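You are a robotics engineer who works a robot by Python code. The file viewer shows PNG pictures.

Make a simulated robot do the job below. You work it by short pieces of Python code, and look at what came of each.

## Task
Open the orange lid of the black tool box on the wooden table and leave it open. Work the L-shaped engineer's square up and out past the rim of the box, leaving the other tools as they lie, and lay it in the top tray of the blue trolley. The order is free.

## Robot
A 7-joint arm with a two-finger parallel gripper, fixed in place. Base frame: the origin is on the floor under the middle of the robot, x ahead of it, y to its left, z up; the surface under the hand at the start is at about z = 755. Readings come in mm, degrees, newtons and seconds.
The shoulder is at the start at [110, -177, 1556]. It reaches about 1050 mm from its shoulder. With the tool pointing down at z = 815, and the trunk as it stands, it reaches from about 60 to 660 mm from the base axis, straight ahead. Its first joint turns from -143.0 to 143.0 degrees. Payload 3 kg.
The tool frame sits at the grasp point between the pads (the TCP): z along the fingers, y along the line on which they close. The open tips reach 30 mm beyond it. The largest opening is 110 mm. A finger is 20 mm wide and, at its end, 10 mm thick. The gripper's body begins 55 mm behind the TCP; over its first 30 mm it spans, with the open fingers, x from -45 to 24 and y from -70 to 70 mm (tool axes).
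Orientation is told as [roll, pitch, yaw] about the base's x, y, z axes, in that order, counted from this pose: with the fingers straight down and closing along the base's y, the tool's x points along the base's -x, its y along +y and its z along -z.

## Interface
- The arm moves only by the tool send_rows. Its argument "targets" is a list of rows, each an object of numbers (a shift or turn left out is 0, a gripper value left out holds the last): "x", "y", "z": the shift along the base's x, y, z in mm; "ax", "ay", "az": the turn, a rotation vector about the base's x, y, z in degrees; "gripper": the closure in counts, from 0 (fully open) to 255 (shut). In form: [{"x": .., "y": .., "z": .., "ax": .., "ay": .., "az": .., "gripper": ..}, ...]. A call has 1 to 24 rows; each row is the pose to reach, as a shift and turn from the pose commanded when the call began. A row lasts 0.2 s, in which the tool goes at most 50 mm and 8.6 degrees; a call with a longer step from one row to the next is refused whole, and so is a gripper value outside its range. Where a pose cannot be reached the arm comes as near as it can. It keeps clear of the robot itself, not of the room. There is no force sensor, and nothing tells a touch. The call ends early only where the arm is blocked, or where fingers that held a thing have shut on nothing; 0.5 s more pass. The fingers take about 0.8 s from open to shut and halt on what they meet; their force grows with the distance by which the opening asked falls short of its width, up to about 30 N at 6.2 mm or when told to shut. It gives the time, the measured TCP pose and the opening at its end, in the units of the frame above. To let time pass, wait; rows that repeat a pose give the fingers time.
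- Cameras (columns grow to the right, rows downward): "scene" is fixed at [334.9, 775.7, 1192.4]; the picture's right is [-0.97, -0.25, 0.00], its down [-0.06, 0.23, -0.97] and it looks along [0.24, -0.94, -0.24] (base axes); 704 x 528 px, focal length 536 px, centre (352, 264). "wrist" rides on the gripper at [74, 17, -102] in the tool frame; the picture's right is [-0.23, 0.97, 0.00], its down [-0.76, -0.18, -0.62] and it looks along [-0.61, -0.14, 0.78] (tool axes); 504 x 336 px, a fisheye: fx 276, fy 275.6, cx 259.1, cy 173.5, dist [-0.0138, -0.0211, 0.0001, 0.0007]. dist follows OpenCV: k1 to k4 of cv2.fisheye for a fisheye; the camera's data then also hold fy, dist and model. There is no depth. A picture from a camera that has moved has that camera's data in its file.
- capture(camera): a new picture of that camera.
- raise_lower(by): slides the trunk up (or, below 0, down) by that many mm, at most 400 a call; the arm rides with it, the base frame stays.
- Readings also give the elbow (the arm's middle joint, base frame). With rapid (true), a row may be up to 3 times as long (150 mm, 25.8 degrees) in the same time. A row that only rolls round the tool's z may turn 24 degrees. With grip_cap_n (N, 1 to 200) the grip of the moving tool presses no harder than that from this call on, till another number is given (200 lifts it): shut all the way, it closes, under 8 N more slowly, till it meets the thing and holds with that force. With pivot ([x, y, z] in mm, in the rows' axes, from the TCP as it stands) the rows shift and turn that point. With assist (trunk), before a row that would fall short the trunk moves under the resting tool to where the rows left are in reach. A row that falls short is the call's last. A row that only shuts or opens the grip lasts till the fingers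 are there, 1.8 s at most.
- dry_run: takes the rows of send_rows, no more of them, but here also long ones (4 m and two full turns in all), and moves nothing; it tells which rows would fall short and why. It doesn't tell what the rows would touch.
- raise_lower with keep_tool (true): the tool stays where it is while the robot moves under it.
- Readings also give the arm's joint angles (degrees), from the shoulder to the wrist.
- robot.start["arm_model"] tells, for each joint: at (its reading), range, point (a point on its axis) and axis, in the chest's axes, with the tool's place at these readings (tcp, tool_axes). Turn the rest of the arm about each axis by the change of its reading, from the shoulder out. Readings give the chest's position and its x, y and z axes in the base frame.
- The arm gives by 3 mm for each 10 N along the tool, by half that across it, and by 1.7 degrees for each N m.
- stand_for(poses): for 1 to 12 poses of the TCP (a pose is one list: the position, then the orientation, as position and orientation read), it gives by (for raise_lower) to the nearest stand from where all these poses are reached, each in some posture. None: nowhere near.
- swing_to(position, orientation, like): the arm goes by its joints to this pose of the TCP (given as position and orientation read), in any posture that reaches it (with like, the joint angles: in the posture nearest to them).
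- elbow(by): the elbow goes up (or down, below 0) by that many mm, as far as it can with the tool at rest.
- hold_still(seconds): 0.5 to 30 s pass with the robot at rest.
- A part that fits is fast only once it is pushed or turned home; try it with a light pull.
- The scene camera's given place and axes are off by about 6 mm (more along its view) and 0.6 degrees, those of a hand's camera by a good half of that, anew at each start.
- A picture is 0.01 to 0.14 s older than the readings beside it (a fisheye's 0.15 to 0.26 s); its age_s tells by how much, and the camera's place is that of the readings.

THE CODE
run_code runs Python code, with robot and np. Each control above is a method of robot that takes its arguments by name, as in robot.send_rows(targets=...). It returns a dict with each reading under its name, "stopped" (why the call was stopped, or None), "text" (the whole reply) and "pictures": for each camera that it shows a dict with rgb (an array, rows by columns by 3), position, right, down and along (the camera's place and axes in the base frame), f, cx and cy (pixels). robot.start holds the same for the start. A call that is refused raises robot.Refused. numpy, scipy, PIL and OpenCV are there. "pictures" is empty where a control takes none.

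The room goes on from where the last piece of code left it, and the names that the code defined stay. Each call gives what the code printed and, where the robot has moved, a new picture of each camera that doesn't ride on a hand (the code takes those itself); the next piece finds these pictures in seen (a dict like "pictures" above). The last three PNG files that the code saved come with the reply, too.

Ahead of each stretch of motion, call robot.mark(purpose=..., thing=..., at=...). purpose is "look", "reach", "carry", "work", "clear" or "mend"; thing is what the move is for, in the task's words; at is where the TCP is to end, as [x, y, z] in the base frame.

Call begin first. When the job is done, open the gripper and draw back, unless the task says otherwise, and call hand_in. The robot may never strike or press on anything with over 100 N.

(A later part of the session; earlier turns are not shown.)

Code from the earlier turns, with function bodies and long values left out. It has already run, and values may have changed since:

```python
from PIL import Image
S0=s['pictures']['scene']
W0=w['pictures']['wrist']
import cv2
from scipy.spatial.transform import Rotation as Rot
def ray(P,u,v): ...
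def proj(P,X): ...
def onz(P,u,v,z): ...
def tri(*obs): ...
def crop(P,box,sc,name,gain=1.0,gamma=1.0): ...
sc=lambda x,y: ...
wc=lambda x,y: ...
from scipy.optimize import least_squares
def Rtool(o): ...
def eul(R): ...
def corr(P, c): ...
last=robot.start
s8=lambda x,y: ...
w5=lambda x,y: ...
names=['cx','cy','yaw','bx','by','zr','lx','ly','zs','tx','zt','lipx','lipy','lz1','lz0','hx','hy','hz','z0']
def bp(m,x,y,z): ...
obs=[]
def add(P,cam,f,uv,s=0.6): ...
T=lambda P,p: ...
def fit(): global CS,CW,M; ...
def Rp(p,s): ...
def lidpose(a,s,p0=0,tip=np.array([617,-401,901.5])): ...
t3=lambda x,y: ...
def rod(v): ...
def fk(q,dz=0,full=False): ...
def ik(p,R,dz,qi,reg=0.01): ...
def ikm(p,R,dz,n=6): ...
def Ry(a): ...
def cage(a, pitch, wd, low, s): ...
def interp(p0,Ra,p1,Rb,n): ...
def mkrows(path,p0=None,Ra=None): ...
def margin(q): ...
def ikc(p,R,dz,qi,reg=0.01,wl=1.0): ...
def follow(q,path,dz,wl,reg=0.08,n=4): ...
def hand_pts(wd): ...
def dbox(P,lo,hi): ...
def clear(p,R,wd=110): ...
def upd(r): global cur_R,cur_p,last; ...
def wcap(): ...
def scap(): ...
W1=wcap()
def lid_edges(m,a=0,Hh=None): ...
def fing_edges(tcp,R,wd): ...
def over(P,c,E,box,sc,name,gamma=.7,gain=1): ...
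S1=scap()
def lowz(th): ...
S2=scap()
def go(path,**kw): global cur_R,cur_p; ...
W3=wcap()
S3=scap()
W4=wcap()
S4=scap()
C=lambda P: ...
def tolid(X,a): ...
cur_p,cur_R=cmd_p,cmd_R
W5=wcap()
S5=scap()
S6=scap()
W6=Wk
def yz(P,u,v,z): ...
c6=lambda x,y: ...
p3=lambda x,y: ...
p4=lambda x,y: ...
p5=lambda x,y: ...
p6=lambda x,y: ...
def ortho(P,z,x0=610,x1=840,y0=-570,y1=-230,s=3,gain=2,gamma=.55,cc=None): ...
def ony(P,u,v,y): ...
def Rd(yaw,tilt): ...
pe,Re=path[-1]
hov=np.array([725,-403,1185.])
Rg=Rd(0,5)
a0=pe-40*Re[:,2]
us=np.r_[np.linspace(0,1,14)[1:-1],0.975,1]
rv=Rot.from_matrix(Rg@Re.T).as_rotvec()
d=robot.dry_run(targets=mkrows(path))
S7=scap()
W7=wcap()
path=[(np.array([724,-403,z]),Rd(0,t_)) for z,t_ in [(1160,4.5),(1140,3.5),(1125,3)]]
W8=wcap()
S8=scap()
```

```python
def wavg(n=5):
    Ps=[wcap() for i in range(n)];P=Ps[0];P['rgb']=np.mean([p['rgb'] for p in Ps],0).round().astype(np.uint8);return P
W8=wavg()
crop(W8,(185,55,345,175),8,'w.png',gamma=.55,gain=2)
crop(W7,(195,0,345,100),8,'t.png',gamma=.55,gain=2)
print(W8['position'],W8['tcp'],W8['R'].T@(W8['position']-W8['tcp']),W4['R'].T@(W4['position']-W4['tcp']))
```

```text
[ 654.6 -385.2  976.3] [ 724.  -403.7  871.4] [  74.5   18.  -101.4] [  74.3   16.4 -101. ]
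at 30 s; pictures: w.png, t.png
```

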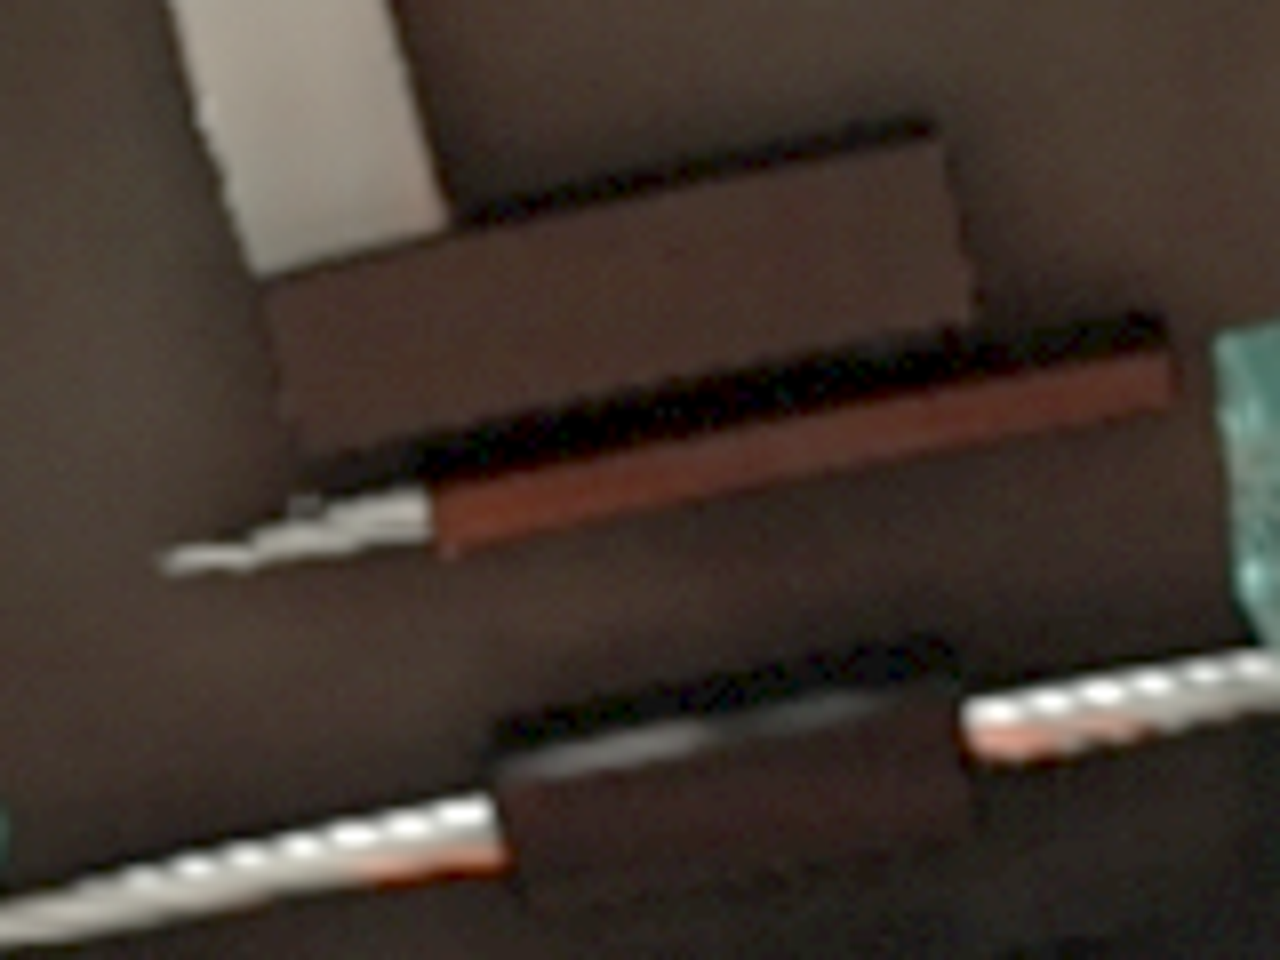

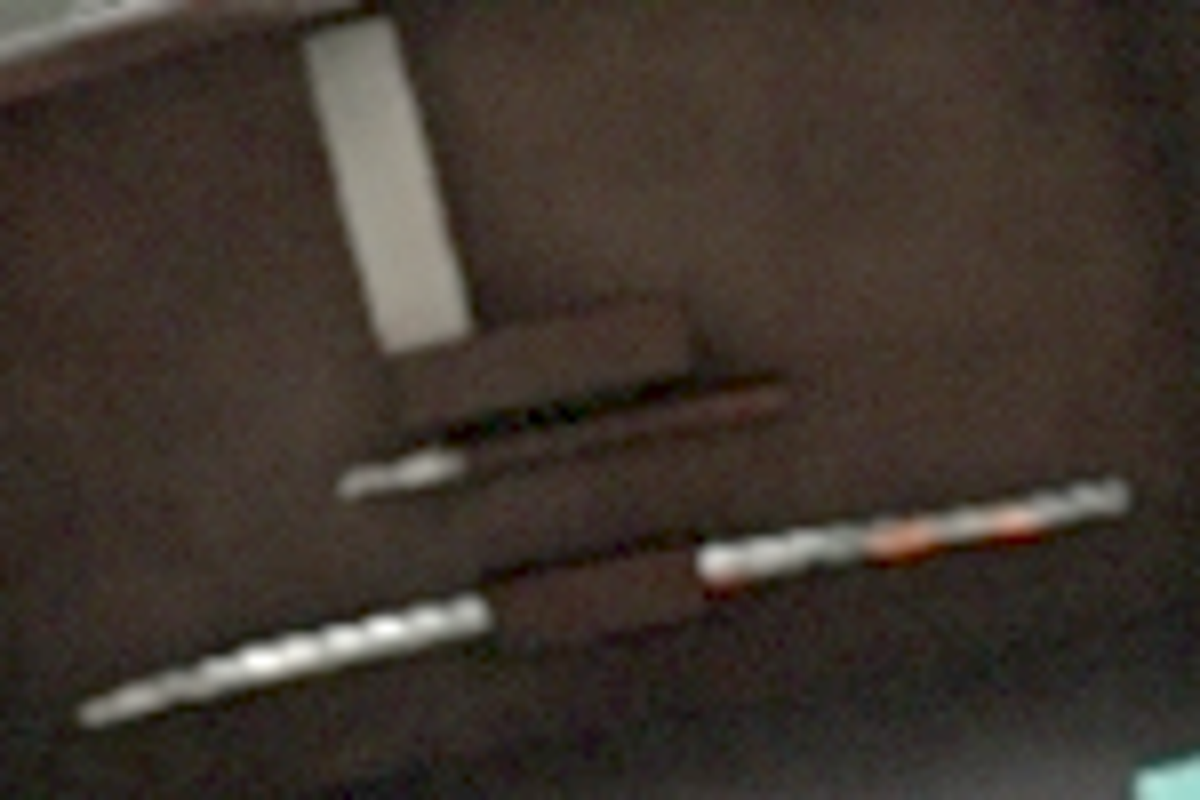

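```python
extra=dict(sx0=717,sx1=737,sy0=-368,sy1=-437,sz=771,by0=-416,bz=767,bx0=638,px=747,pyt=-455,pyn=-426,pye=-348,pz=767,wx=785,wy0=-376,wy1=-428,wz=770,fz=762)
extra={'q_'+k:v for k,v in extra.items()}
names2=names+list(extra); init2={**M,**extra}
obs2=list(obs)
def ad(P,ks,uv,s=0.6): obs2.append((P,1,(lambda m:np.array([m['q_'+k] for k in ks])),np.array(uv),s))
u3=lambda x,y:(30+x/5-.5,y/5-.5);u4=lambda x,y:(20+x/6-.5,y/6-.5);u5=lambda x,y:(x/4-.5,y/4-.5);u7=lambda x,y:(195+x/8-.5,y/8-.5);u8=lambda x,y:(185+x/8-.5,55+y/8-.5)
views=[(W3,u3),(W4,u4),(W5,u5),(W6,u5),(W7,u7),(W8,u8)]
tab={('sx0','by0','bz'):[(476,495),(408,668),(397,414),(359,431),(475,333),(452,226)],
('sx0','sy1','bz'):[(510,553),(446,729),(418,453),(379,468),(383,357),(256,278)],
('bx0','by0','bz'):[None,(175,828),None,None,(390,17),None],
('bx0','sy1','bz'):[None,(211,884),None,None,(303,42),None],
('sx0','sy0','sz'):[(418,345),(340,508),None,None,(682,303),(940,140)],
('sx1','sy0','sz'):[(474,312),(396,477),(390,290),(350,310),(695,372),(972,315)],
('sx1','sy1','sz'):[(566,520),(502,696),(452,435),(412,452),None,(300,458)],
('px','pyt','pz'):[(606,558),(562,738),(495,462),(457,471),(338,489),(158,568)],
('px','pyn','pz'):[(577,468),(523,638),(468,397),(433,415),(465,461),(432,512)],
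('wx','wy0','wz'):[(622,262),(568,410),(504,248),(459,269),(700,571),(965,733)],
('wx','wy1','wz'):[(680,418),(646,578),(554,360),(513,378),(491,611),(503,830)],
('sx0','sy0','fz'):[(407,345),None,None,None,None,(932,114)]}
for ks,l in tab.items():
    for (P,u),p in zip(views,l):
        if p: ad(P,ks,u(*p))
w14=lambda x,y:(80+x/4-.5,y/4-.5)
for f,p in [(lambda m:bp(m,-m['tx'],-m['ly'],m['zt']),(616,809)),(lambda m:bp(m,m['tx'],-m['ly'],m['zt']),(907,562)),(lambda m:bp(m,-m['hx'],-m['hy'],m['hz']),(792,478)),(lambda m:bp(m,m['hx'],-m['hy'],m['hz']),(840,445)),(lambda m:bp(m,-m['lx'],-m['ly'],m['zs']),(469,820))]:
    obs2.append((W1,1,f,np.array(w14(*p)),0.6))
Ws=[W0,W1,W3,W4,W5,W6,W7,W8]; idx={id(P):i for i,P in enumerate(Ws)}
N=len(names2)
def res(v):
    m=dict(zip(names2,v[12:12+N]));r=[];pe_=v[12+N:].reshape(-1,6)
    cams={id(P):corr(P,v[6:12]+pe_[i]) for i,P in enumerate(Ws)};cams[id(S0)]=corr(S0,v[:6])
    for P,cam,f,uv,s in obs2: r+=list((proj(cams[id(P)],f(m))-uv)/s)
    r+=list(v[:6]/np.array([4,4,7,.4,.4,.4]))+list(v[6:12]/np.array([2,2,3.5,.22,.22,.22]))
    r+=list((pe_/np.array([.5,.5,.5,.1,.1,.1])).ravel())
    r.append((m['z0']-755)/3)
    return np.array(r)
o=least_squares(res,np.r_[CS,CW,[init2[n] for n in names2],np.zeros(6*len(Ws))],loss='soft_l1')
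sd=np.sqrt(np.diag(np.linalg.pinv(o.jac.T@o.jac)))
M2=dict(zip(names2,o.x[12:12+N]));CS2=o.x[:6];CW2=o.x[6:12]
print(np.round(CS2,2).tolist(),np.round(CW2,2).tolist(),o.cost,len(o.fun))
print({n:(round(float(a),1),round(float(b),1)) for n,a,b in zip(names2,o.x[12:],sd[12:])})
```

```text
[2.95, 2.59, -4.51, -0.27, 0.33, -0.39] [0.67, 1.97, 2.52, -0.19, 0.09, 0.15] 41.11156367223162 257
{'cx': (724.6, 1.0), 'cy': (-401.0, 0.9), 'yaw': (0.1, 0.2), 'bx': (99.7, 0.9), 'by': (157.1, 2.2), 'zr': (889.2, 1.8), 'lx': (104.6, 0.7), 'ly': (153.0, 0.8), 'zs': (914.9, 1.7), 'tx': (73.5, 0.6), 'zt': (954.8, 1.5), 'lipx': (122.9, 1.1), 'lipy': (38.7, 1.2), 'lz1': (904.8, 2.0), 'lz0': (896.1, 2.2), 'hx': (9.9, 0.4), 'hy': (63.7, 0.5), 'hz': (994.7, 1.4), 'z0': (755.6, 2.2), 'q_sx0': (716.8, 0.8), 'q_sx1': (735.2, 0.8), 'q_sy0': (-368.4, 0.8), 'q_sy1': (-436.4, 0.9), 'q_sz': (772.4, 2.3), 'q_by0': (-416.4, 0.9), 'q_bz': (767.9, 2.5), 'q_bx0': (637.2, 1.0), 'q_px': (746.4, 0.9), 'q_pyt': (-456.3, 1.0), 'q_pyn': (-426.1, 0.9), 'q_pye': (-342.3, 0.0), 'q_pz': (766.6, 2.6), 'q_wx': (785.0, 1.0), 'q_wy0': (-376.2, 0.9), 'q_wy1': (-428.5, 0.9), 'q_wz': (768.6, 2.3), 'q_fz': (763.0, 2.8)}
at 30 s; pictures: none, as the robot has not moved
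```

```python
CW=CW2;CS=CS2;SC=corr(S0,CS)
cur_p=np.array([724,-403,870.]);cur_R=Rd(0,3)
Rg=Rd(0,4);pg=np.array([725.5,-402.4,794.3])
path=[(np.array([724.5,-402.8,858.]),Rd(0,3.3)),(np.array([725,-402.5,835.]),Rd(0,3.8)),(pg+[0,0,20],Rg),(pg+[0,0,7],Rg),(pg,Rg)]
print(robot.dry_run(targets=mkrows(path+[(pg+[0,0,22],Rg),(pg+[12,0,60],Rd(0,3)),(pg+[12,0,170],Rd(0,2)),(np.array([700,-100,960.]),Rd(0,2)),(np.array([660,-30,600.]),Rg)]))['text'])
robot.mark(purpose='reach',thing="engineer's square",at=pg.tolist())
go(path)
W9=wavg();crop(W9,(0,0,504,336),2,'w.png',gamma=.6)
crop(W9,(140,60,380,200),5,'t.png',gamma=.55,gain=2)
```

```text
would fall short: row 10 (row 10: joint 3, 6 at its end (1 is at the shoulder); short by 361.0 mm and 2.0 degrees; another posture of the arm reaches the last pose; with assist the robot looks for a place from which the rows are in reach)
time_s: 31.2
position: [724.8, -402.9, 795.8]
orientation: [-0.1, 4.0, -0.2]
gripper_width: 91.3
joint angles: [-3.4, 28.8, 15.4, -0.5, -0.2, -29.5, -27.3]
elbow: [556.2, -302.9, 1097.4]
joints allow a turn about the tool's z of: [190.0, -160.0]
trunk travel left (down, up): [-608.0, 282.0]
chest position: [3.5, -2.4, 1215.1]
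chest axes: [[1.0, 0.0, -0.0023], [0.0, 1.0, 0.0019], [0.0023, -0.0019, 1.0]]
miss [-0.7 -0.5  1.5]
at 31 s; pictures: scene, w.png, t.png
```

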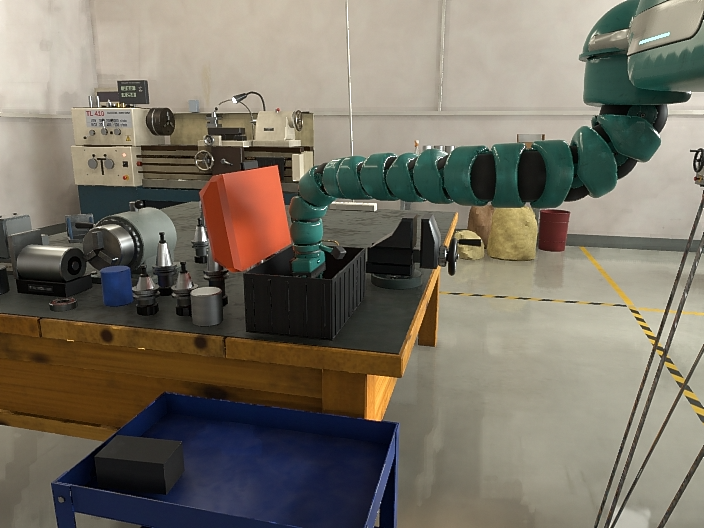

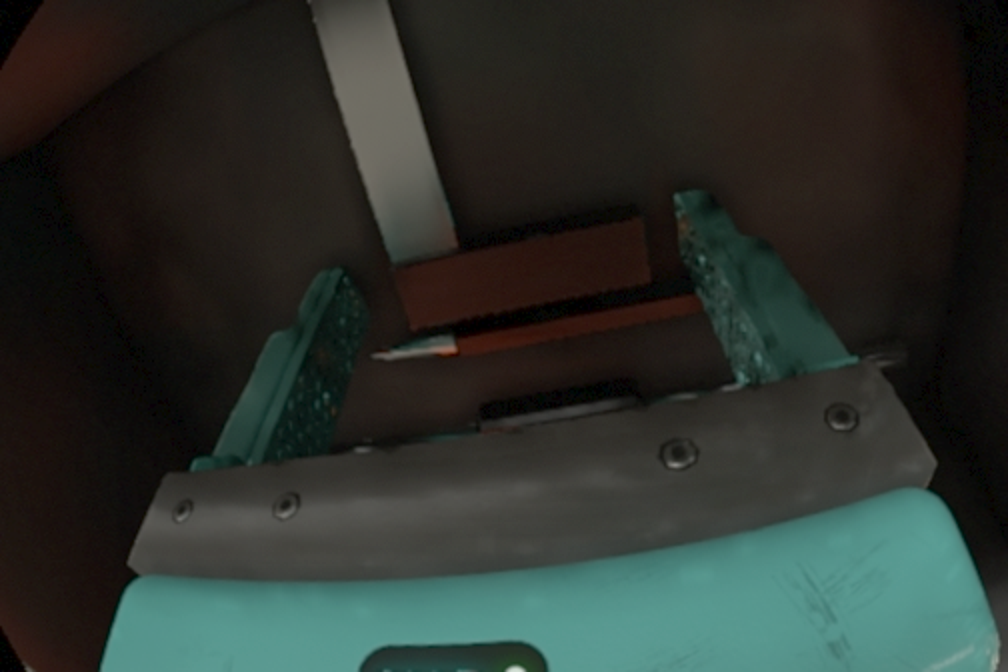

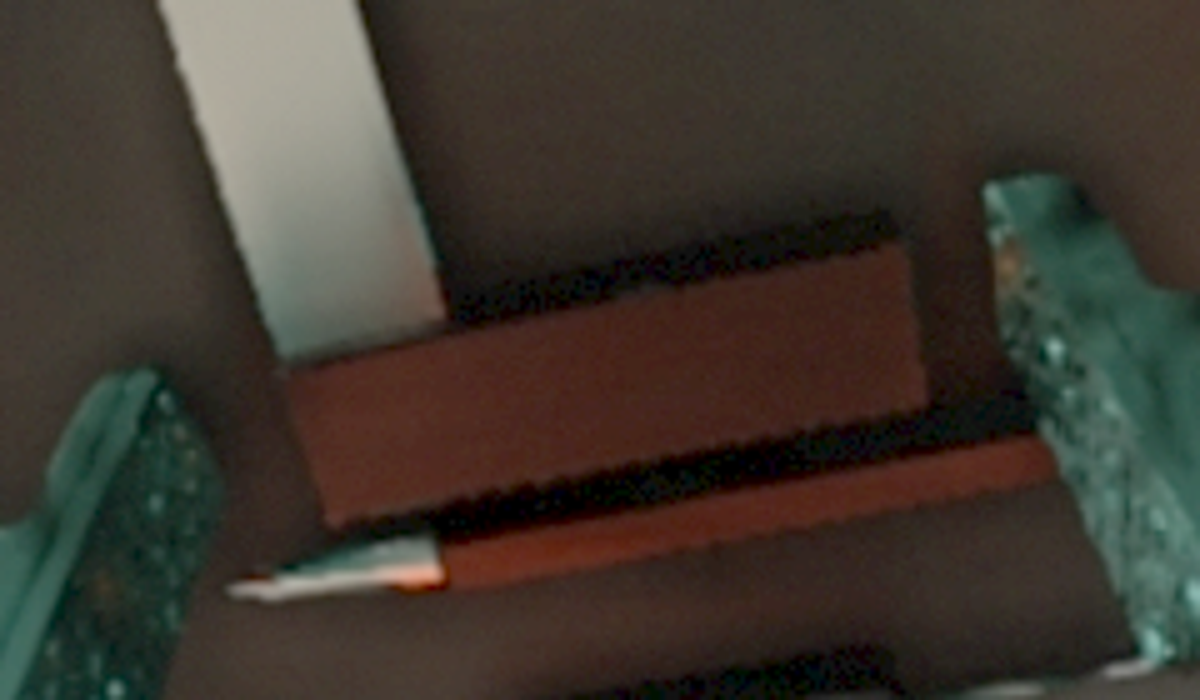

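```python
u9=lambda x,y:(140+x/5-.5,60+y/5-.5)
for ks,p in {('sx0','by0','bz'):(448,320),('sx0','sy1','bz'):(280,364),('sx0','sy0','sz'):(906,240),('sx1','sy0','sz'):(929,405),('sx1','sy1','sz'):(330,530),('sx0','sy1','sz'):(280,378),('px','pyt','pz'):(226,591),('px','pyn','pz'):(440,560),('sx0','sy0','fz'):(893,203)}.items(): ad(W9,ks,u9(*p))
Ws.append(W9)
o=least_squares(res,np.r_[o.x,np.zeros(6)],loss='soft_l1')
sd=np.sqrt(np.diag(np.linalg.pinv(o.jac.T@o.jac)))
M2=dict(zip(names2,o.x[12:12+N]));CS2=o.x[:6];CW2=o.x[6:12]
print(np.round(CW2,2).tolist(),o.cost,len(o.fun))
print({n:(round(float(a),1),round(float(b),1)) for n,a,b in zip(names2,o.x[12:],sd[12:]) if n[0]=='q'})
print(W9['R'].T@(W9['position']-W9['tcp']))
```

```text
code36:6: RuntimeWarning: invalid value encountered in sqrt
  sd=np.sqrt(np.diag(np.linalg.pinv(o.jac.T@o.jac)))
[0.69, 2.02, 2.5, -0.18, 0.07, 0.2] 54.05860914281594 281
{'q_sx0': (716.7, 0.7), 'q_sx1': (735.5, 0.8), 'q_sy0': (-368.2, 0.7), 'q_sy1': (-436.1, 0.7), 'q_sz': (772.1, 1.8), 'q_by0': (-416.4, 0.7), 'q_bz': (768.2, 1.9), 'q_bx0': (637.4, 0.9), 'q_px': (746.7, 0.8), 'q_pyt': (-455.7, 0.9), 'q_pyn': (-426.6, 0.8), 'q_pye': (-58944.6, nan), 'q_pz': (765.7, 2.0), 'q_wx': (785.1, 0.9), 'q_wy0': (-376.0, 0.7), 'q_wy1': (-428.4, 0.8), 'q_wz': (768.2, 2.0), 'q_fz': (761.9, 2.3)}
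[  73.4   17.3 -101.4]
at 31 s; pictures: none, as the robot has not moved
```

```python
CW=CW2
pg=np.array([726.3,-402.2,793.2])
robot.mark(purpose='reach',thing="engineer's square",at=pg.tolist())
go([(pg,Rg,78),(pg,Rg,0)])
Wg=wavg(3); gz=last['position'][2]
if 62<last['gripper_width']<72:
    robot.mark(purpose='carry',thing="engineer's square",at=[660,-30,600])
    go([(pg+[0,0,4],Rg),(pg+[0,0,13],Rg),(pg+[2,0,25],Rg)])
W10=wavg(3)
a=crop(Wg,(110,0,400,200),3,'a.png',gamma=.55,gain=1.5);b=crop(W10,(110,0,400,200),3,'a.png',gamma=.55,gain=1.5)
im=Image.new('RGB',(870,1200));im.paste(a,(0,0));im.paste(b,(0,600));im.save('a.png')
```

```text
time_s: 33.0
position: [726.4, -401.1, 794.8]
orientation: [0.2, 4.0, -0.1]
gripper_width: 69.5
joint angles: [-2.5, 28.7, 14.9, -0.3, 0.2, -29.6, -27.2]
elbow: [554.5, -301.5, 1095.1]
joints allow a turn about the tool's z of: [190.0, -160.0]
trunk travel left (down, up): [-608.0, 282.0]
chest position: [3.6, -2.5, 1215.1]
chest axes: [[1.0, -0.0001, -0.0024], [0.0001, 1.0, 0.0019], [0.0024, -0.0019, 1.0]]
miss [0.1 1.1 1.6]
time_s: 34.1
position: [727.7, -402.3, 818.5]
orientation: [0.3, 3.8, -0.1]
gripper_width: 69.5
joint angles: [-4.8, 29.6, 16.5, -0.4, -0.9, -30.2, -28.0]
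elbow: [554.6, -299.9, 1113.8]
joints allow a turn about the tool's z of: [200.0, -160.0]
trunk travel left (down, up): [-608.0, 282.0]
chest position: [3.8, -2.6, 1215.1]
chest axes: [[1.0, 0.0, -0.0025], [0.0, 1.0, 0.0021], [0.0025, -0.0021, 1.0]]
miss [-0.6 -0.1  0.3]
at 34 s; pictures: scene, a.png
```

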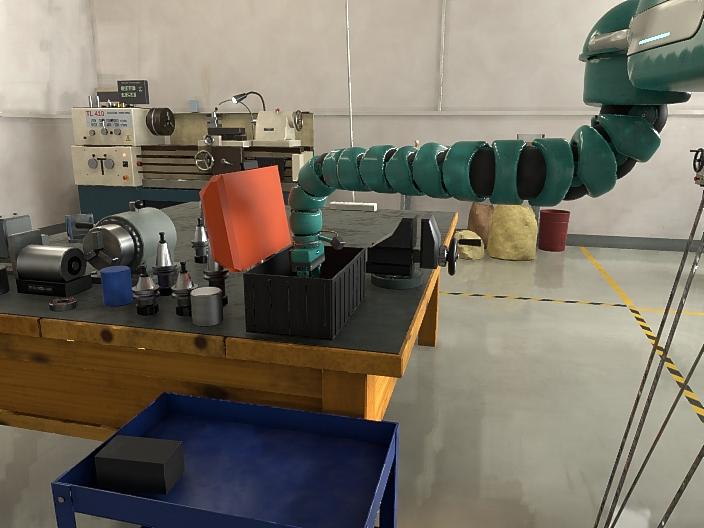

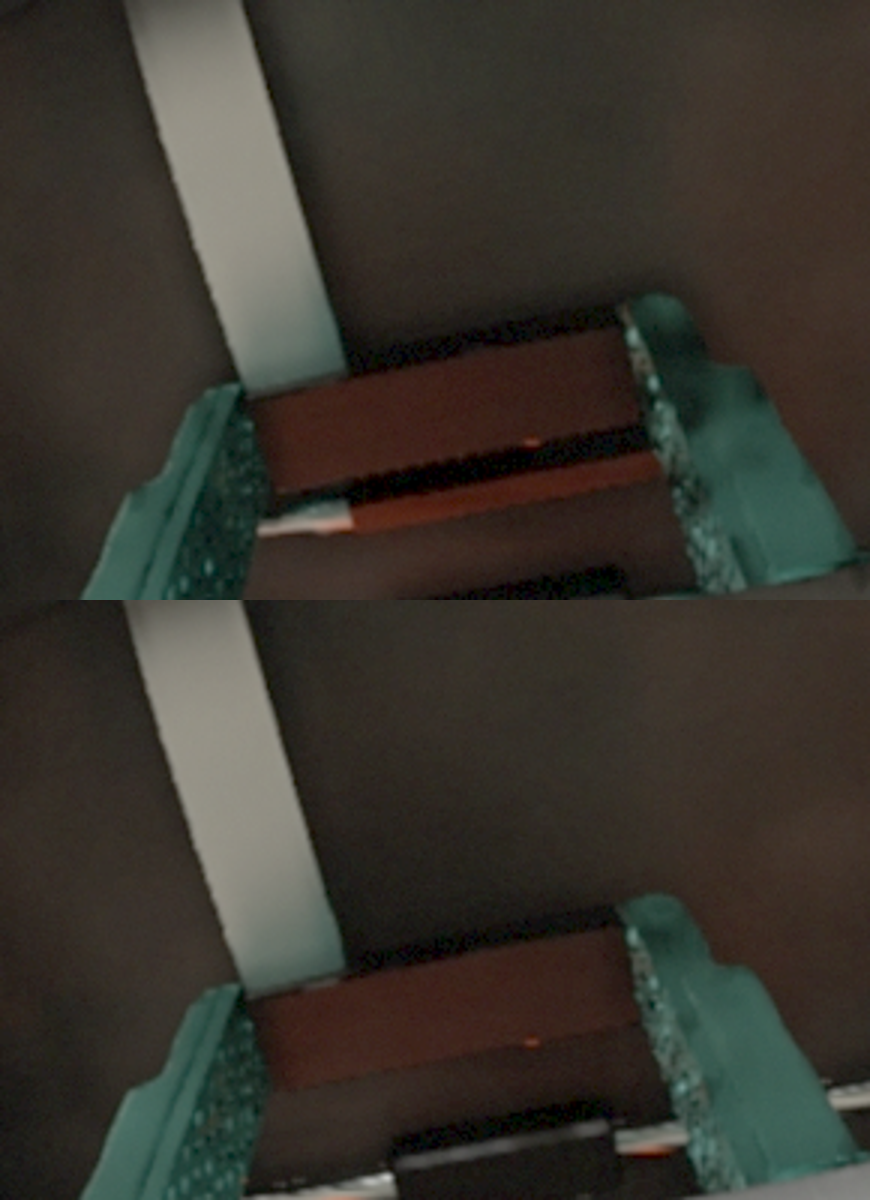

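```python
CS=CS2;SC=corr(S0,CS)
t3=lambda x,y:(SC,40+x/3-.5,370+y/3-.5)
w08=lambda x,y:(C(W0),320+x/8-.5,y/8-.5)
w7=lambda x,y:(C(W7),x/2-.5,y/2-.5)
A1=tri(t3(164,262),w08(730,682),w7(890,202));A2=tri(t3(371,282),w08(695,392),w7(885,118));A3=tri(t3(426,213),w08(548,418),w7(843,124));A4=tri(t3(232,195),w08(583,716),w7(851,210));A5=tri(t3(36,340),w08(832,722),w7(915,213))
print(A1,A2,A3,A4,A5,sep='\n')
def under(X,ob):
    o_,d=ray(*ob); t=((X[:2]-o_[:2])@d[:2])/(d[:2]@d[:2]); return o_+t*d
print(under(A2[0],t3(378,373)),under(A3[0],t3(433,303)),under(A1[0],t3(174,352)))
cn=onz(*t3(377,69),A5[0][2]);print(cn,under(cn,t3(383,130)))
up=[(pg+[12,0,60],Rd(0,3)),(pg+[12,0,150],Rd(0,2))]
for tgt in ([660,-30],[700,-50],[620,-50],[700,-80],[660,-80]):
  for zend in (800,700,600):
    pp=up+[(np.array([730,-330,955.]),Rd(0,2)),(np.array([715,-170,950.]),Rd(0,2)),(np.array(tgt+[880.]),Rd(0,3)),(np.array(tgt+[zend],float),Rg)]
    print(tgt,zend,robot.dry_run(targets=mkrows(pp))['text'][:170])
```

```text
(array([963.3,  86.6, 630.9]), [0.6, 0.8, 1.0])
(array([835.1,  73.6, 631.4]), [1.1, 1.4, 1.0])
(array([841.6,   3.3, 630.8]), [2.2, 1.7, 2.7])
(array([970.4,  15.1, 630.1]), [1.7, 1.1, 2.6])
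(array([994.1, 150.1, 617.5]), [2.1, 0.6, 1.6])
[836.4  74.6 572. ] [843.1   4.3 569.1] [964.   87.3 571.2]
[ 993.8 -176.2  617.5] [ 993.3 -176.5  567.1]
[660, -30] 800 would fall short: row 5, 6 (row 5: joint 3, 6 at its end (1 is at the shoulder); short by 122.0 mm and 0.0 degrees; another posture of the arm reaches the last pose; with
[660, -30] 700 would fall short: row 5, 6 (row 5: joint 3, 6 at its end (1 is at the shoulder); short by 122.0 mm and 0.0 degrees; another posture of the arm reaches the last pose; with
[660, -30] 600 would fall short: row 5, 6 (row 5: joint 3, 6 at its end (1 is at the shoulder); short by 122.0 mm and 0.0 degrees; another posture of the arm reaches the last pose; with
[700, -50] 800 every row is in reach
[700, -50] 700 every row is in reach
[700, -50] 600 would fall short: row 6 (row 6: the arm can't take that pose from this posture; short by 6.0 mm and 0.0 degrees; the last pose is in reach with the trunk moved by -50.0 m
[620, -50] 800 would fall short: row 5, 6 (row 5: joint 3, 6 at its end (1 is at the shoulder); short by 148.0 mm and 1.0 degrees; the last pose is in reach with the trunk moved by 50.0
[620, -50] 700 would fall short: row 5, 6 (row 5: joint 3, 6 at its end (1 is at the shoulder); short by 148.0 mm and 1.0 degrees; another posture of the arm reaches the last pose; with
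[620, -50] 600 would fall short: row 5, 6 (row 5: joint 3, 6 at its end (1 is at the shoulder); short by 148.0 mm and 1.0 degrees; another posture of the arm reaches the last pose; with
[700, -80] 800 every row is in reach
[700, -80] 700 every row is in reach
[700, -80] 600 every row is in reach
[660, -80] 800 would fall short: row 5, 6 (row 5: joint 3, 6 at its end (1 is at the shoulder); short by 100.0 mm and 1.0 degrees; another posture of the arm reaches the last pose; with
[660, -80] 700 would fall short: row 5, 6 (row 5: joint 3, 6 at its end (1 is at the shoulder); short by 100.0 mm and 1.0 degrees; another posture of the arm reaches the last pose; with
[660, -80] 600 would fall short: row 5, 6 (row 5: joint 3, 6 at its end (1 is at the shoulder); short by 100.0 mm and 1.0 degrees; another posture of the arm reaches the last pose; with
at 34 s; pictures: scene
```

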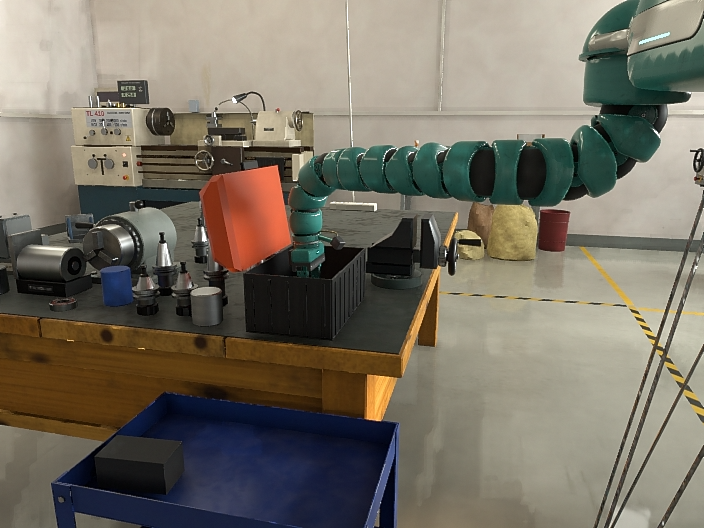

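```python
from scipy.interpolate import splprep,splev
print('table corner',onz(SC,200+803/4-.5,180+698/4-.5,755))
wp=np.array([cur_p,[738,-402,860],[740,-398,910],[738,-370,950],[733,-300,962],[726,-200,955],[720,-110,915],[714,-70,830],[704,-61,730],[695,-60,645]])
tck,_=splprep(wp.T,s=0);D=np.array(splev(np.linspace(0,1,500),tck)).T
L=np.r_[0,np.cumsum(np.linalg.norm(np.diff(D,axis=0),axis=1))]
v=np.minimum(1,np.minimum((np.arange(24)+1)/3.5,(24-np.arange(24))/3.5));ss=np.cumsum(v)/v.sum()*L[-1]
pts=np.array([np.interp(ss,L,D[:,i]) for i in range(3)]).T
path=[(p,Rd(0,4-2*np.sin(np.pi*min(1,s/L[-1]))**.5)) for p,s in zip(pts,ss)]
print(L[-1],pts.round().tolist())
d=robot.dry_run(targets=mkrows(path));print(d['text'])
d2=robot.dry_run(targets=mkrows(path[1:]+[(np.array([692,-60,596.]),Rg)]));print(d2['text'])
if not d.get('would fall short') and not d2.get('would fall short'):
    robot.mark(purpose='carry',thing="engineer's square",at=[692,-60,602])
    go(path)
    W11=wavg(3);crop(W11,(0,0,504,336),2,'w.png',gamma=.6)
    S11=scap();over(S11,CS,fing_edges(cur_p,cur_R,69.5),(150,300,410,528),4,'s.png')
```

```text
table corner [ 474.6 -209.4  755. ]
698.4421123407459 [[731.0, -401.0, 827.0], [736.0, -401.0, 845.0], [739.0, -402.0, 873.0], [740.0, -399.0, 905.0], [739.0, -386.0, 934.0], [737.0, -361.0, 955.0], [735.0, -329.0, 962.0], [733.0, -297.0, 962.0], [730.0, -264.0, 961.0], [728.0, -232.0, 959.0], [726.0, -200.0, 955.0], [724.0, -168.0, 947.0], [722.0, -138.0, 935.0], [720.0, -111.0, 916.0], [718.0, -92.0, 891.0], [716.0, -78.0, 861.0], [714.0, -70.0, 830.0], [711.0, -65.0, 798.0], [708.0, -62.0, 765.0], [704.0, -61.0, 733.0], [701.0, -61.0, 701.0], [698.0, -61.0, 673.0], [696.0, -60.0, 654.0], [695.0, -60.0, 645.0]]
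every row is in reach
every row is in reach
time_s: 40.0
position: [695.2, -61.8, 643.1]
orientation: [0.1, 4.1, -0.2]
gripper_width: 69.5
joint angles: [-38.3, 24.6, 17.5, -2.6, 10.2, -23.4, 0.5]
elbow: [523.2, -64.1, 998.7]
joints allow a turn about the tool's z of: [170.0, -180.0]
trunk travel left (down, up): [-608.0, 282.0]
chest position: [2.9, -0.2, 1213.4]
chest axes: [[1.0, -0.0001, -0.0023], [0.0001, 1.0, 0.0008], [0.0023, -0.0008, 1.0]]
miss [ 0.2 -1.8 -1.9]
at 40 s; pictures: scene, w.png, s.png
```

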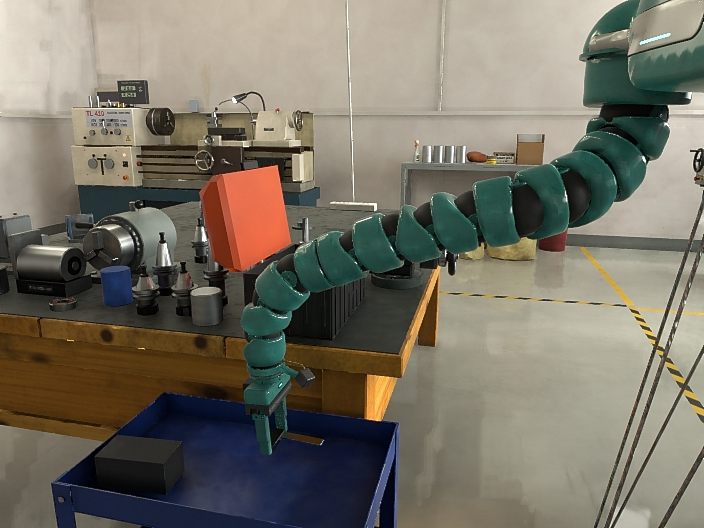

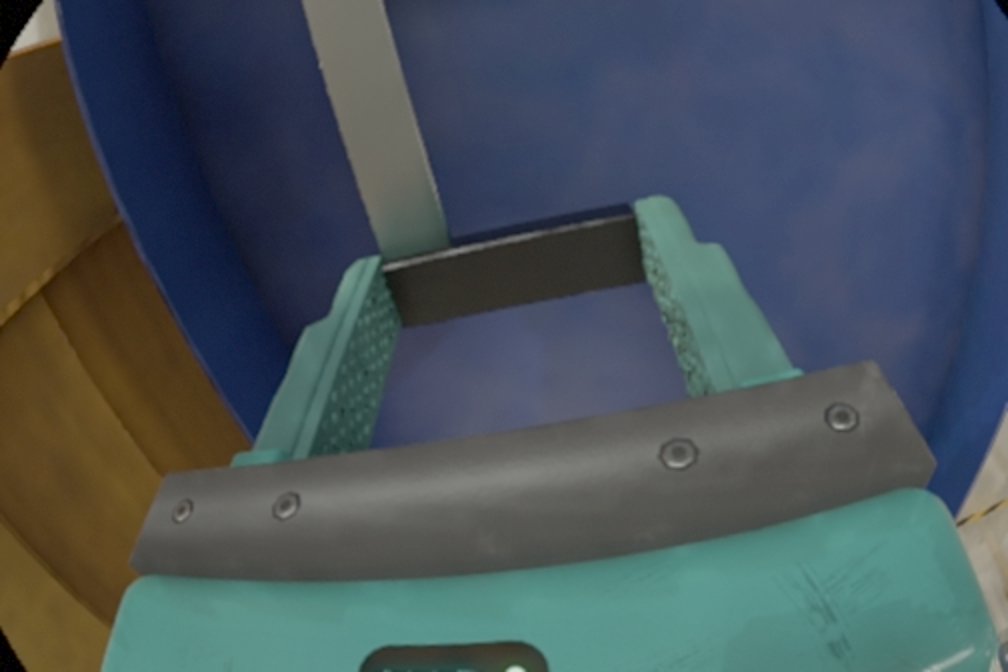

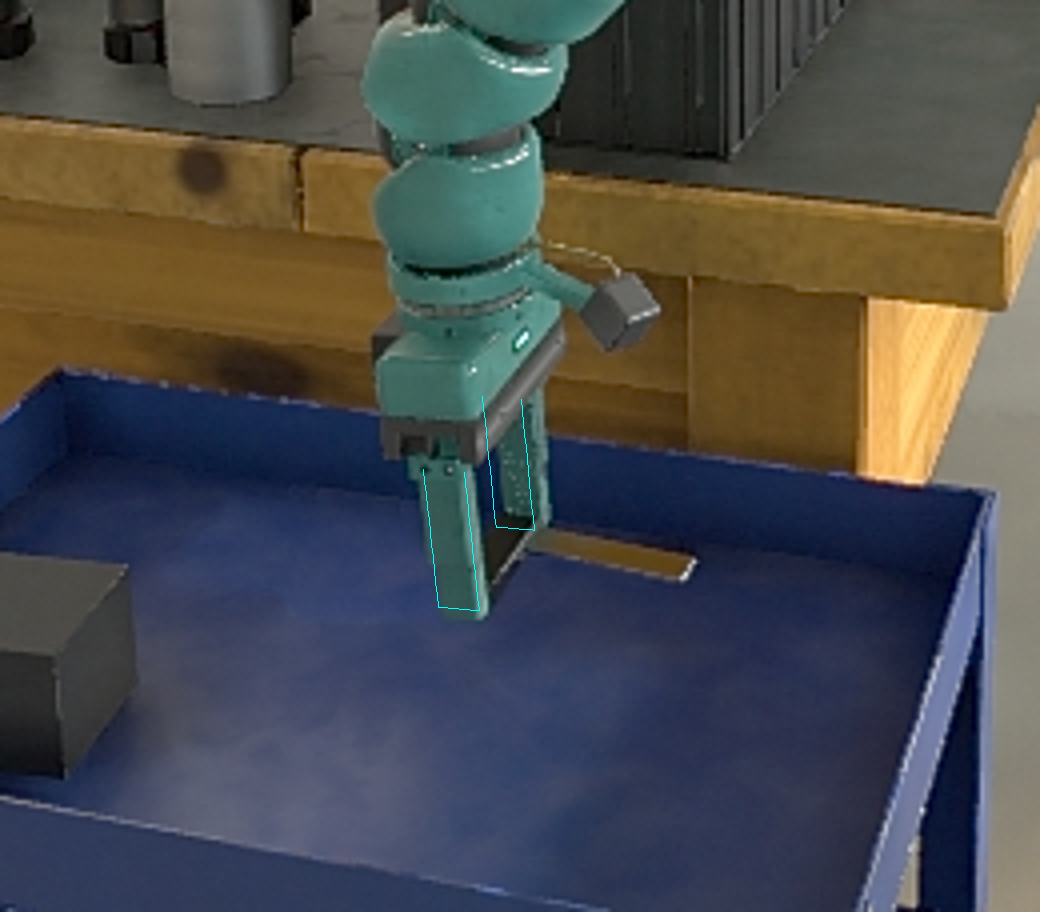

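```python
w11=lambda x,y:(C(W11),x/2-.5,y/2-.5)
for z in (612,617,622):
    print(z,'far wrist',[onz(*w11(*p),z)[:2] for p in [(60,30),(122,215),(250,440)]],'scene',[onz(*t3(*p),z)[:2] for p in [(376,67),(1076,159)]])
    print(z,'near wrist',[onz(*w11(*p),z)[:2] for p in [(957,520),(1005,420)]],'scene',[onz(*t3(*p),z)[:2] for p in [(36,340),(790,472)]])
s4=lambda x,y:(SC,150+x/4-.5,300+y/4-.5)
for z in (565,570,575):
    print(z,'floor wrist',[onz(*w11(*p),z)[:2] for p in [(152,20),(205,190),(280,340)]],'scene',[onz(*s4(*p),z)[:2] for p in [(72,452),(400,500),(950,578)]])
E=[(np.array([471,y,z]),np.array([994,y,z])) for y,z in [(-181,617.5),(-179,570),(146,617.5),(144,570)]]
E=[(a+(b-a)*k/6,a+(b-a)*(k+.5)/6) for a,b in E for k in range(6)]
over(W11,CW,E,(0,0,504,336),2,'w.png',gain=1.5)
```

```text
612 far wrist [array([ 572.7, -181.9]), array([ 644.3, -181.9]), array([ 743.1, -180.5])] scene [array([1002.7, -187.9]), array([ 471.9, -193.2])]
612 near wrist [array([902.3, 156.2]), array([819.9, 157.5])] scene [array([1003.5,  143.4]), array([563. , 134.8])]
617 far wrist [array([ 574.8, -176.9]), array([ 643.9, -176.9]), array([ 739.1, -175.6])] scene [array([ 996.9, -179.6]), array([ 470.7, -184.8])]
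617 near wrist [array([892.4, 148.9]), array([813.1, 150.2])] scene [array([997.7, 148.9]), array([561. , 140.4])]
622 far wrist [array([ 577. , -171.9]), array([ 643.4, -172. ]), array([ 735. , -170.7])] scene [array([ 991.1, -171.2]), array([ 469.5, -176.4])]
622 near wrist [array([882.6, 141.6]), array([806.2, 142.8])] scene [array([991.9, 154.4]), array([559., 146.])]
565 floor wrist [array([ 579.3, -176.3]), array([ 654.9, -179.2]), array([ 728.3, -177. ])] scene [array([ 995.7, -181.2]), array([ 795.4, -181.5]), array([ 492.2, -184.2])]
570 floor wrist [array([ 580.7, -172.8]), array([ 654.2, -175.6]), array([ 725.7, -173.4])] scene [array([ 990.4, -173.6]), array([ 791.7, -173.8]), array([ 490.9, -176.5])]
575 floor wrist [array([ 582.1, -169.2]), array([ 653.6, -171.9]), array([ 723.1, -169.8])] scene [array([ 985.1, -165.9]), array([ 788. , -166.2]), array([ 489.6, -168.8])]
at 40 s; pictures: w.png
```

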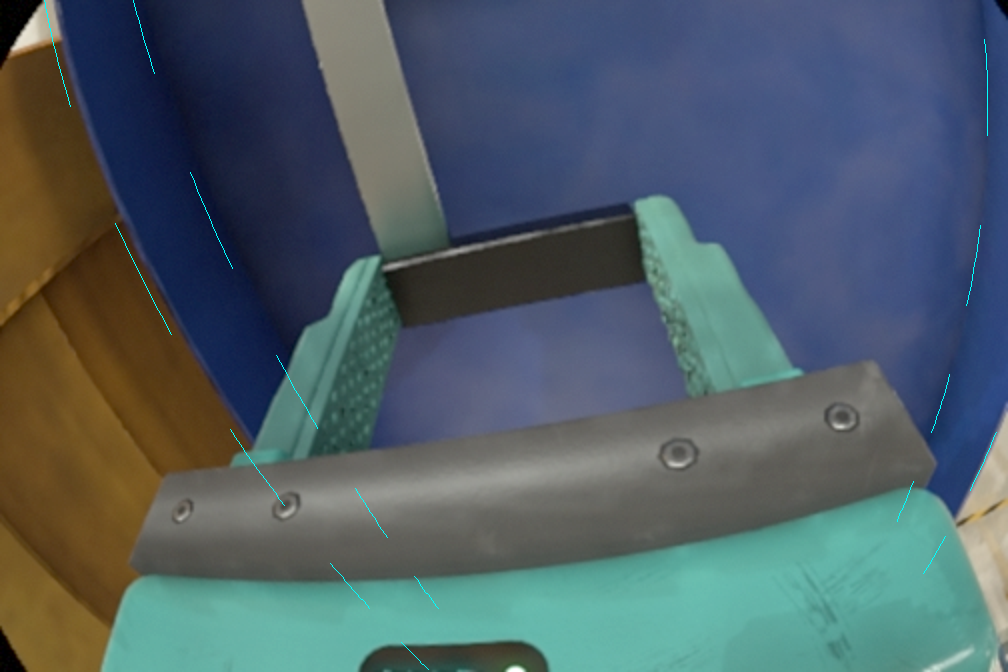

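```python
pp=np.array([692,-60,601.])
robot.mark(purpose='carry',thing="engineer's square",at=pp.tolist())
go([(pp+[2,0,31],Rg),(pp+[1,0,16],Rg),(pp+[0,0,7],Rg),(pp+[0,0,2.5],Rg),(pp,Rg)])
W12=wavg(3);crop(W12,(0,0,504,336),2,'w.png',gamma=.6)
S12=scap();crop(S12,(220,400,360,510),8,'s.png',gamma=.6)
```

```text
time_s: 41.3
position: [693.7, -60.0, 608.4]
orientation: [0.1, 4.3, -0.1]
gripper_width: 69.5
joint angles: [-25.2, 21.7, 8.8, 0.9, 8.3, -24.7, 6.4]
elbow: [524.1, -79.9, 951.2]
joints allow a turn about the tool's z of: [160.0, -180.0]
trunk travel left (down, up): [-608.0, 282.0]
chest position: [0.3, -1.0, 1213.4]
chest axes: [[1.0, -0.0001, -0.0006], [0.0001, 1.0, 0.001], [0.0006, -0.001, 1.0]]
miss [1.7 0.  7.4]
at 41 s; pictures: scene, w.png, s.png
```

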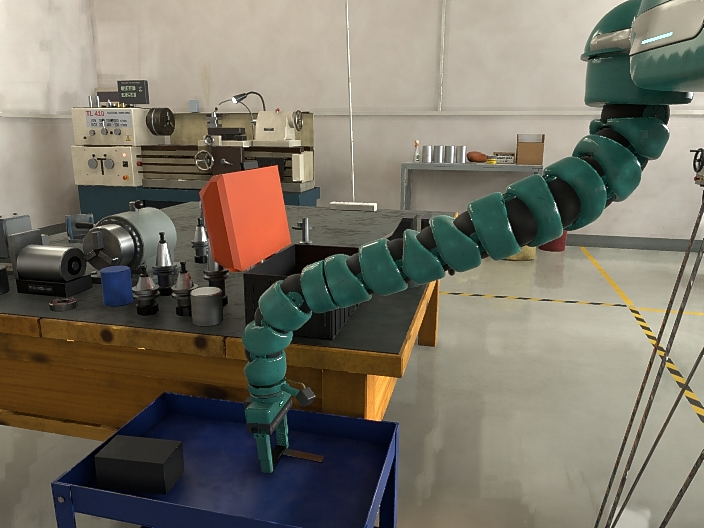

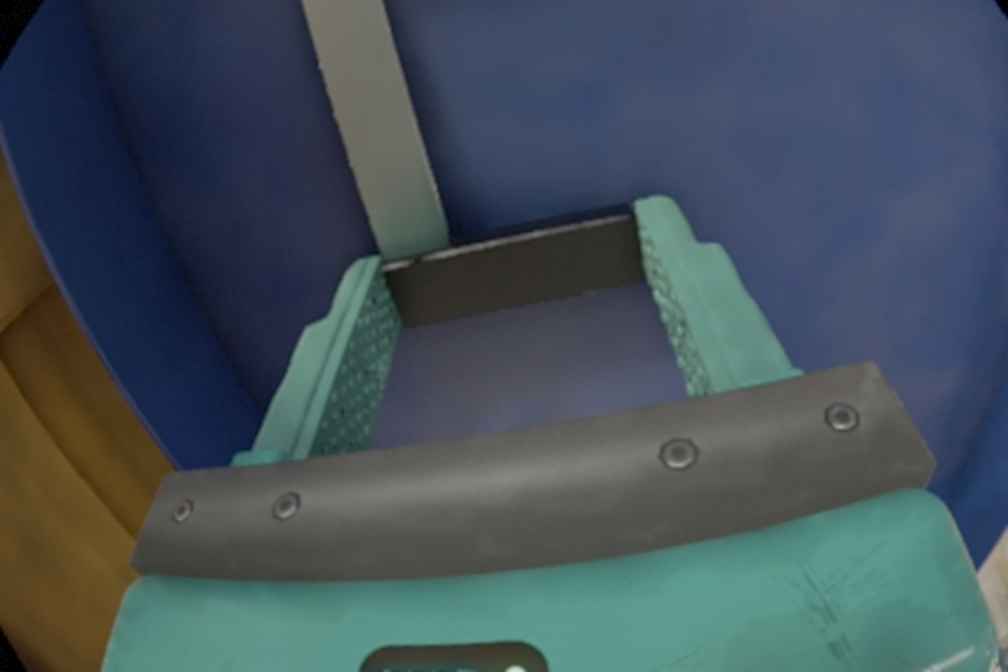

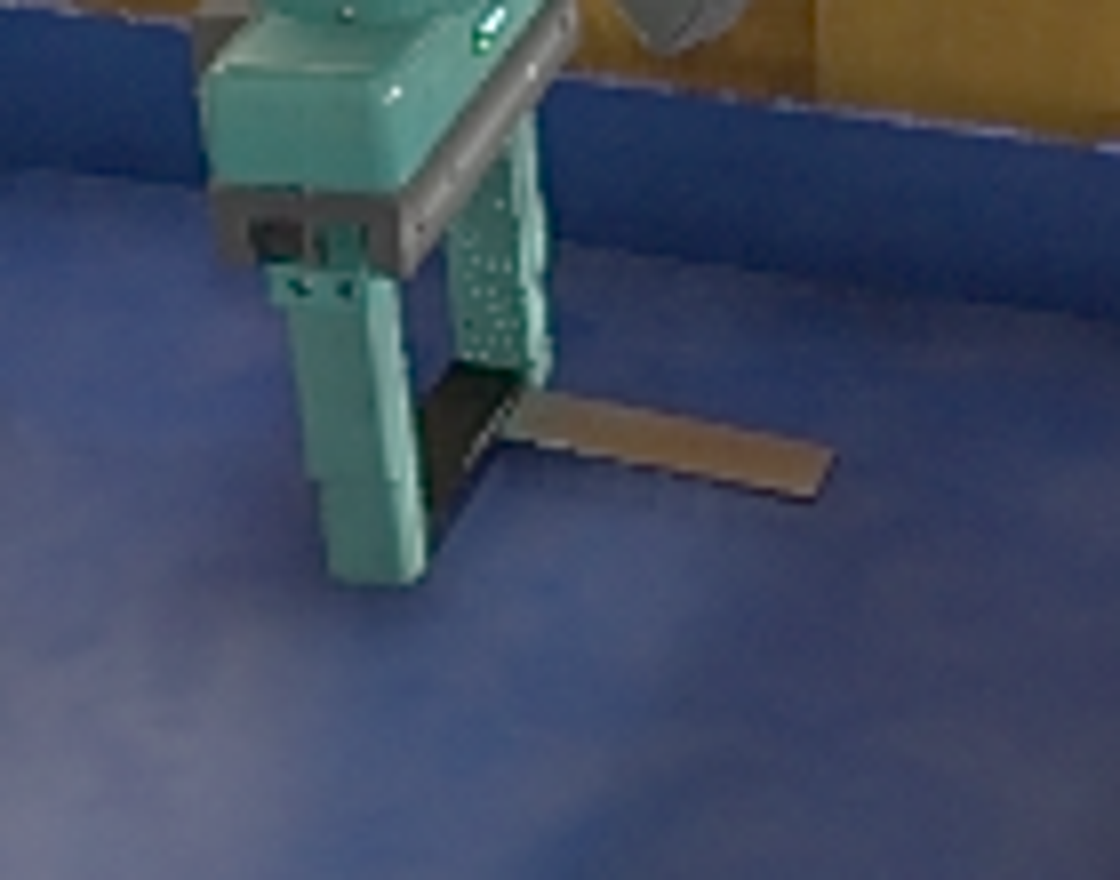

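```python
from scipy.ndimage import gaussian_filter as gf
def samp(Q,img,X,Y,z):
    uv=proj(Q,np.stack([X,Y,np.full_like(X,z)],-1)).astype(np.float32)
    a=cv2.remap(img.astype(np.float32),uv[...,0],uv[...,1],cv2.INTER_LINEAR,borderValue=(np.nan,)*3)
    return a,uv
def feat(a,m,s1=1.5,s2=12):
    f=np.nan_to_num(a[...,0]/(a[...,2]+1e-3))*m
    return gf(f,s1)/np.maximum(gf(m*1.,s1),1e-3)-gf(f,s2)/np.maximum(gf(m*1.,s2),1e-3)
Savg=np.mean([s['rgb'] for s in (S0,S1,S2,S3,S4,S5,S6,S7,S8)],0)
X,Y=np.meshgrid(np.arange(600,760,1.),np.arange(-65,115,1.),indexing='ij')
mk=np.zeros((336,504),np.uint8);cv2.fillPoly(mk,[np.array([(215,3),(470,3),(470,150),(410,165),(350,85),(240,100)])],1)
def wf(P,z):
    a,uv=samp(C(P),P['rgb'],X,Y,z);m=cv2.remap(mk,uv[...,0],uv[...,1],cv2.INTER_NEAREST)>0;return a,m
def ncc(a,b,m): a=a[m]-a[m].mean();b=b[m]-b[m].mean();return float(a@b/np.sqrt((a@a)*(b@b)))
for z in range(562,586,2):
    a,m=wf(W12,z);b,m2=wf(W11,z);out=[]
    for aa,mm in ((a,m),(b,m2)):
        out.append(max((round(ncc(feat(aa,mm),feat(samp(SC,Savg,X+dx,Y,z)[0],mm),mm),3),dx) for dx in range(-8,5,2)))
    print(z,round(ncc(feat(a,m&m2),feat(b,m&m2),m&m2),3),out)
s12=lambda x,y:(SC,220+x/8-.5,400+y/8-.5);w12=lambda x,y:(C(W12),x/2-.5,y/2-.5)
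print('stock corner',tri(s12(457,360),w12(403,327)),tri(s12(527,373),w12(384,270)))
print('shift in grip',cv2.phaseCorrelate(W11['rgb'][95:165,200:310,2].astype(float),W12['rgb'][95:165,200:310,2].astype(float)))
```

```text
562 0.872 [(0.038, 4), (0.077, 4)]
564 0.882 [(0.103, 2), (0.117, 2)]
566 0.892 [(0.158, 2), (0.159, 0)]
568 0.902 [(0.17, 0), (0.196, -2)]
570 0.91 [(0.233, -2), (0.207, -4)]
572 0.917 [(0.305, -4), (0.246, -4)]
574 0.921 [(0.323, -4), (0.269, -6)]
576 0.924 [(0.305, -6), (0.262, -8)]
578 0.926 [(0.282, -8), (0.235, -8)]
580 0.927 [(0.268, -8), (0.204, -8)]
582 0.924 [(0.253, -8), (0.154, -8)]
584 0.922 [(0.232, -8), (0.132, -8)]
stock corner (array([698.1, -94.4, 586.8]), [1.2, 1.2]) (array([680. , -93.8, 586.5]), [1.5, 1.5])
shift in grip ((-0.1903348628808601, -0.3432759525952491), 0.4989958759407878)
at 41 s; pictures: none, as the robot has not moved
```

```python
cur_p,cur_R=pp.copy(),Rg
path=[(pp+[1,0,5],Rg),(pp+[1,0,5],Rg,100),(pp+[1,0,16],Rg,110),(pp+[3,0,42],Rg),(pp+[6,0,78],Rg),(pp+[10,0,116],Rg),(pp+[14,0,152],Rg),(pp+[17,0,178],Rg),(pp+[18,0,190],Rg)]
d=robot.dry_run(targets=mkrows(path));print(d['text'])
robot.mark(purpose='clear',thing="engineer's square",at=path[-1][0].tolist())
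go(path)
W13=wavg(3);crop(W13,(0,0,504,336),2,'w.png',gamma=.6)
S13=scap();over(S13,CS,lid_edges(M,100)[:18],(110,150,410,510),3,'s.png')
```

```text
every row is in reach
time_s: 44.0
position: [709.0, -58.4, 793.1]
orientation: [-0.1, 3.8, -0.1]
gripper_width: 109.7
joint angles: [-54.9, 24.7, 29.2, 3.4, 13.2, -32.9, -1.2]
elbow: [507.8, -49.9, 1066.9]
joints allow a turn about the tool's z of: [170.0, -180.0]
trunk travel left (down, up): [-608.0, 282.0]
chest position: [1.8, -0.0, 1216.8]
chest axes: [[1.0, 0.0001, -0.002], [-0.0001, 1.0, 0.0007], [0.002, -0.0007, 1.0]]
miss [-1.   1.6  2.1]
at 44 s; pictures: scene, w.png, s.png
```

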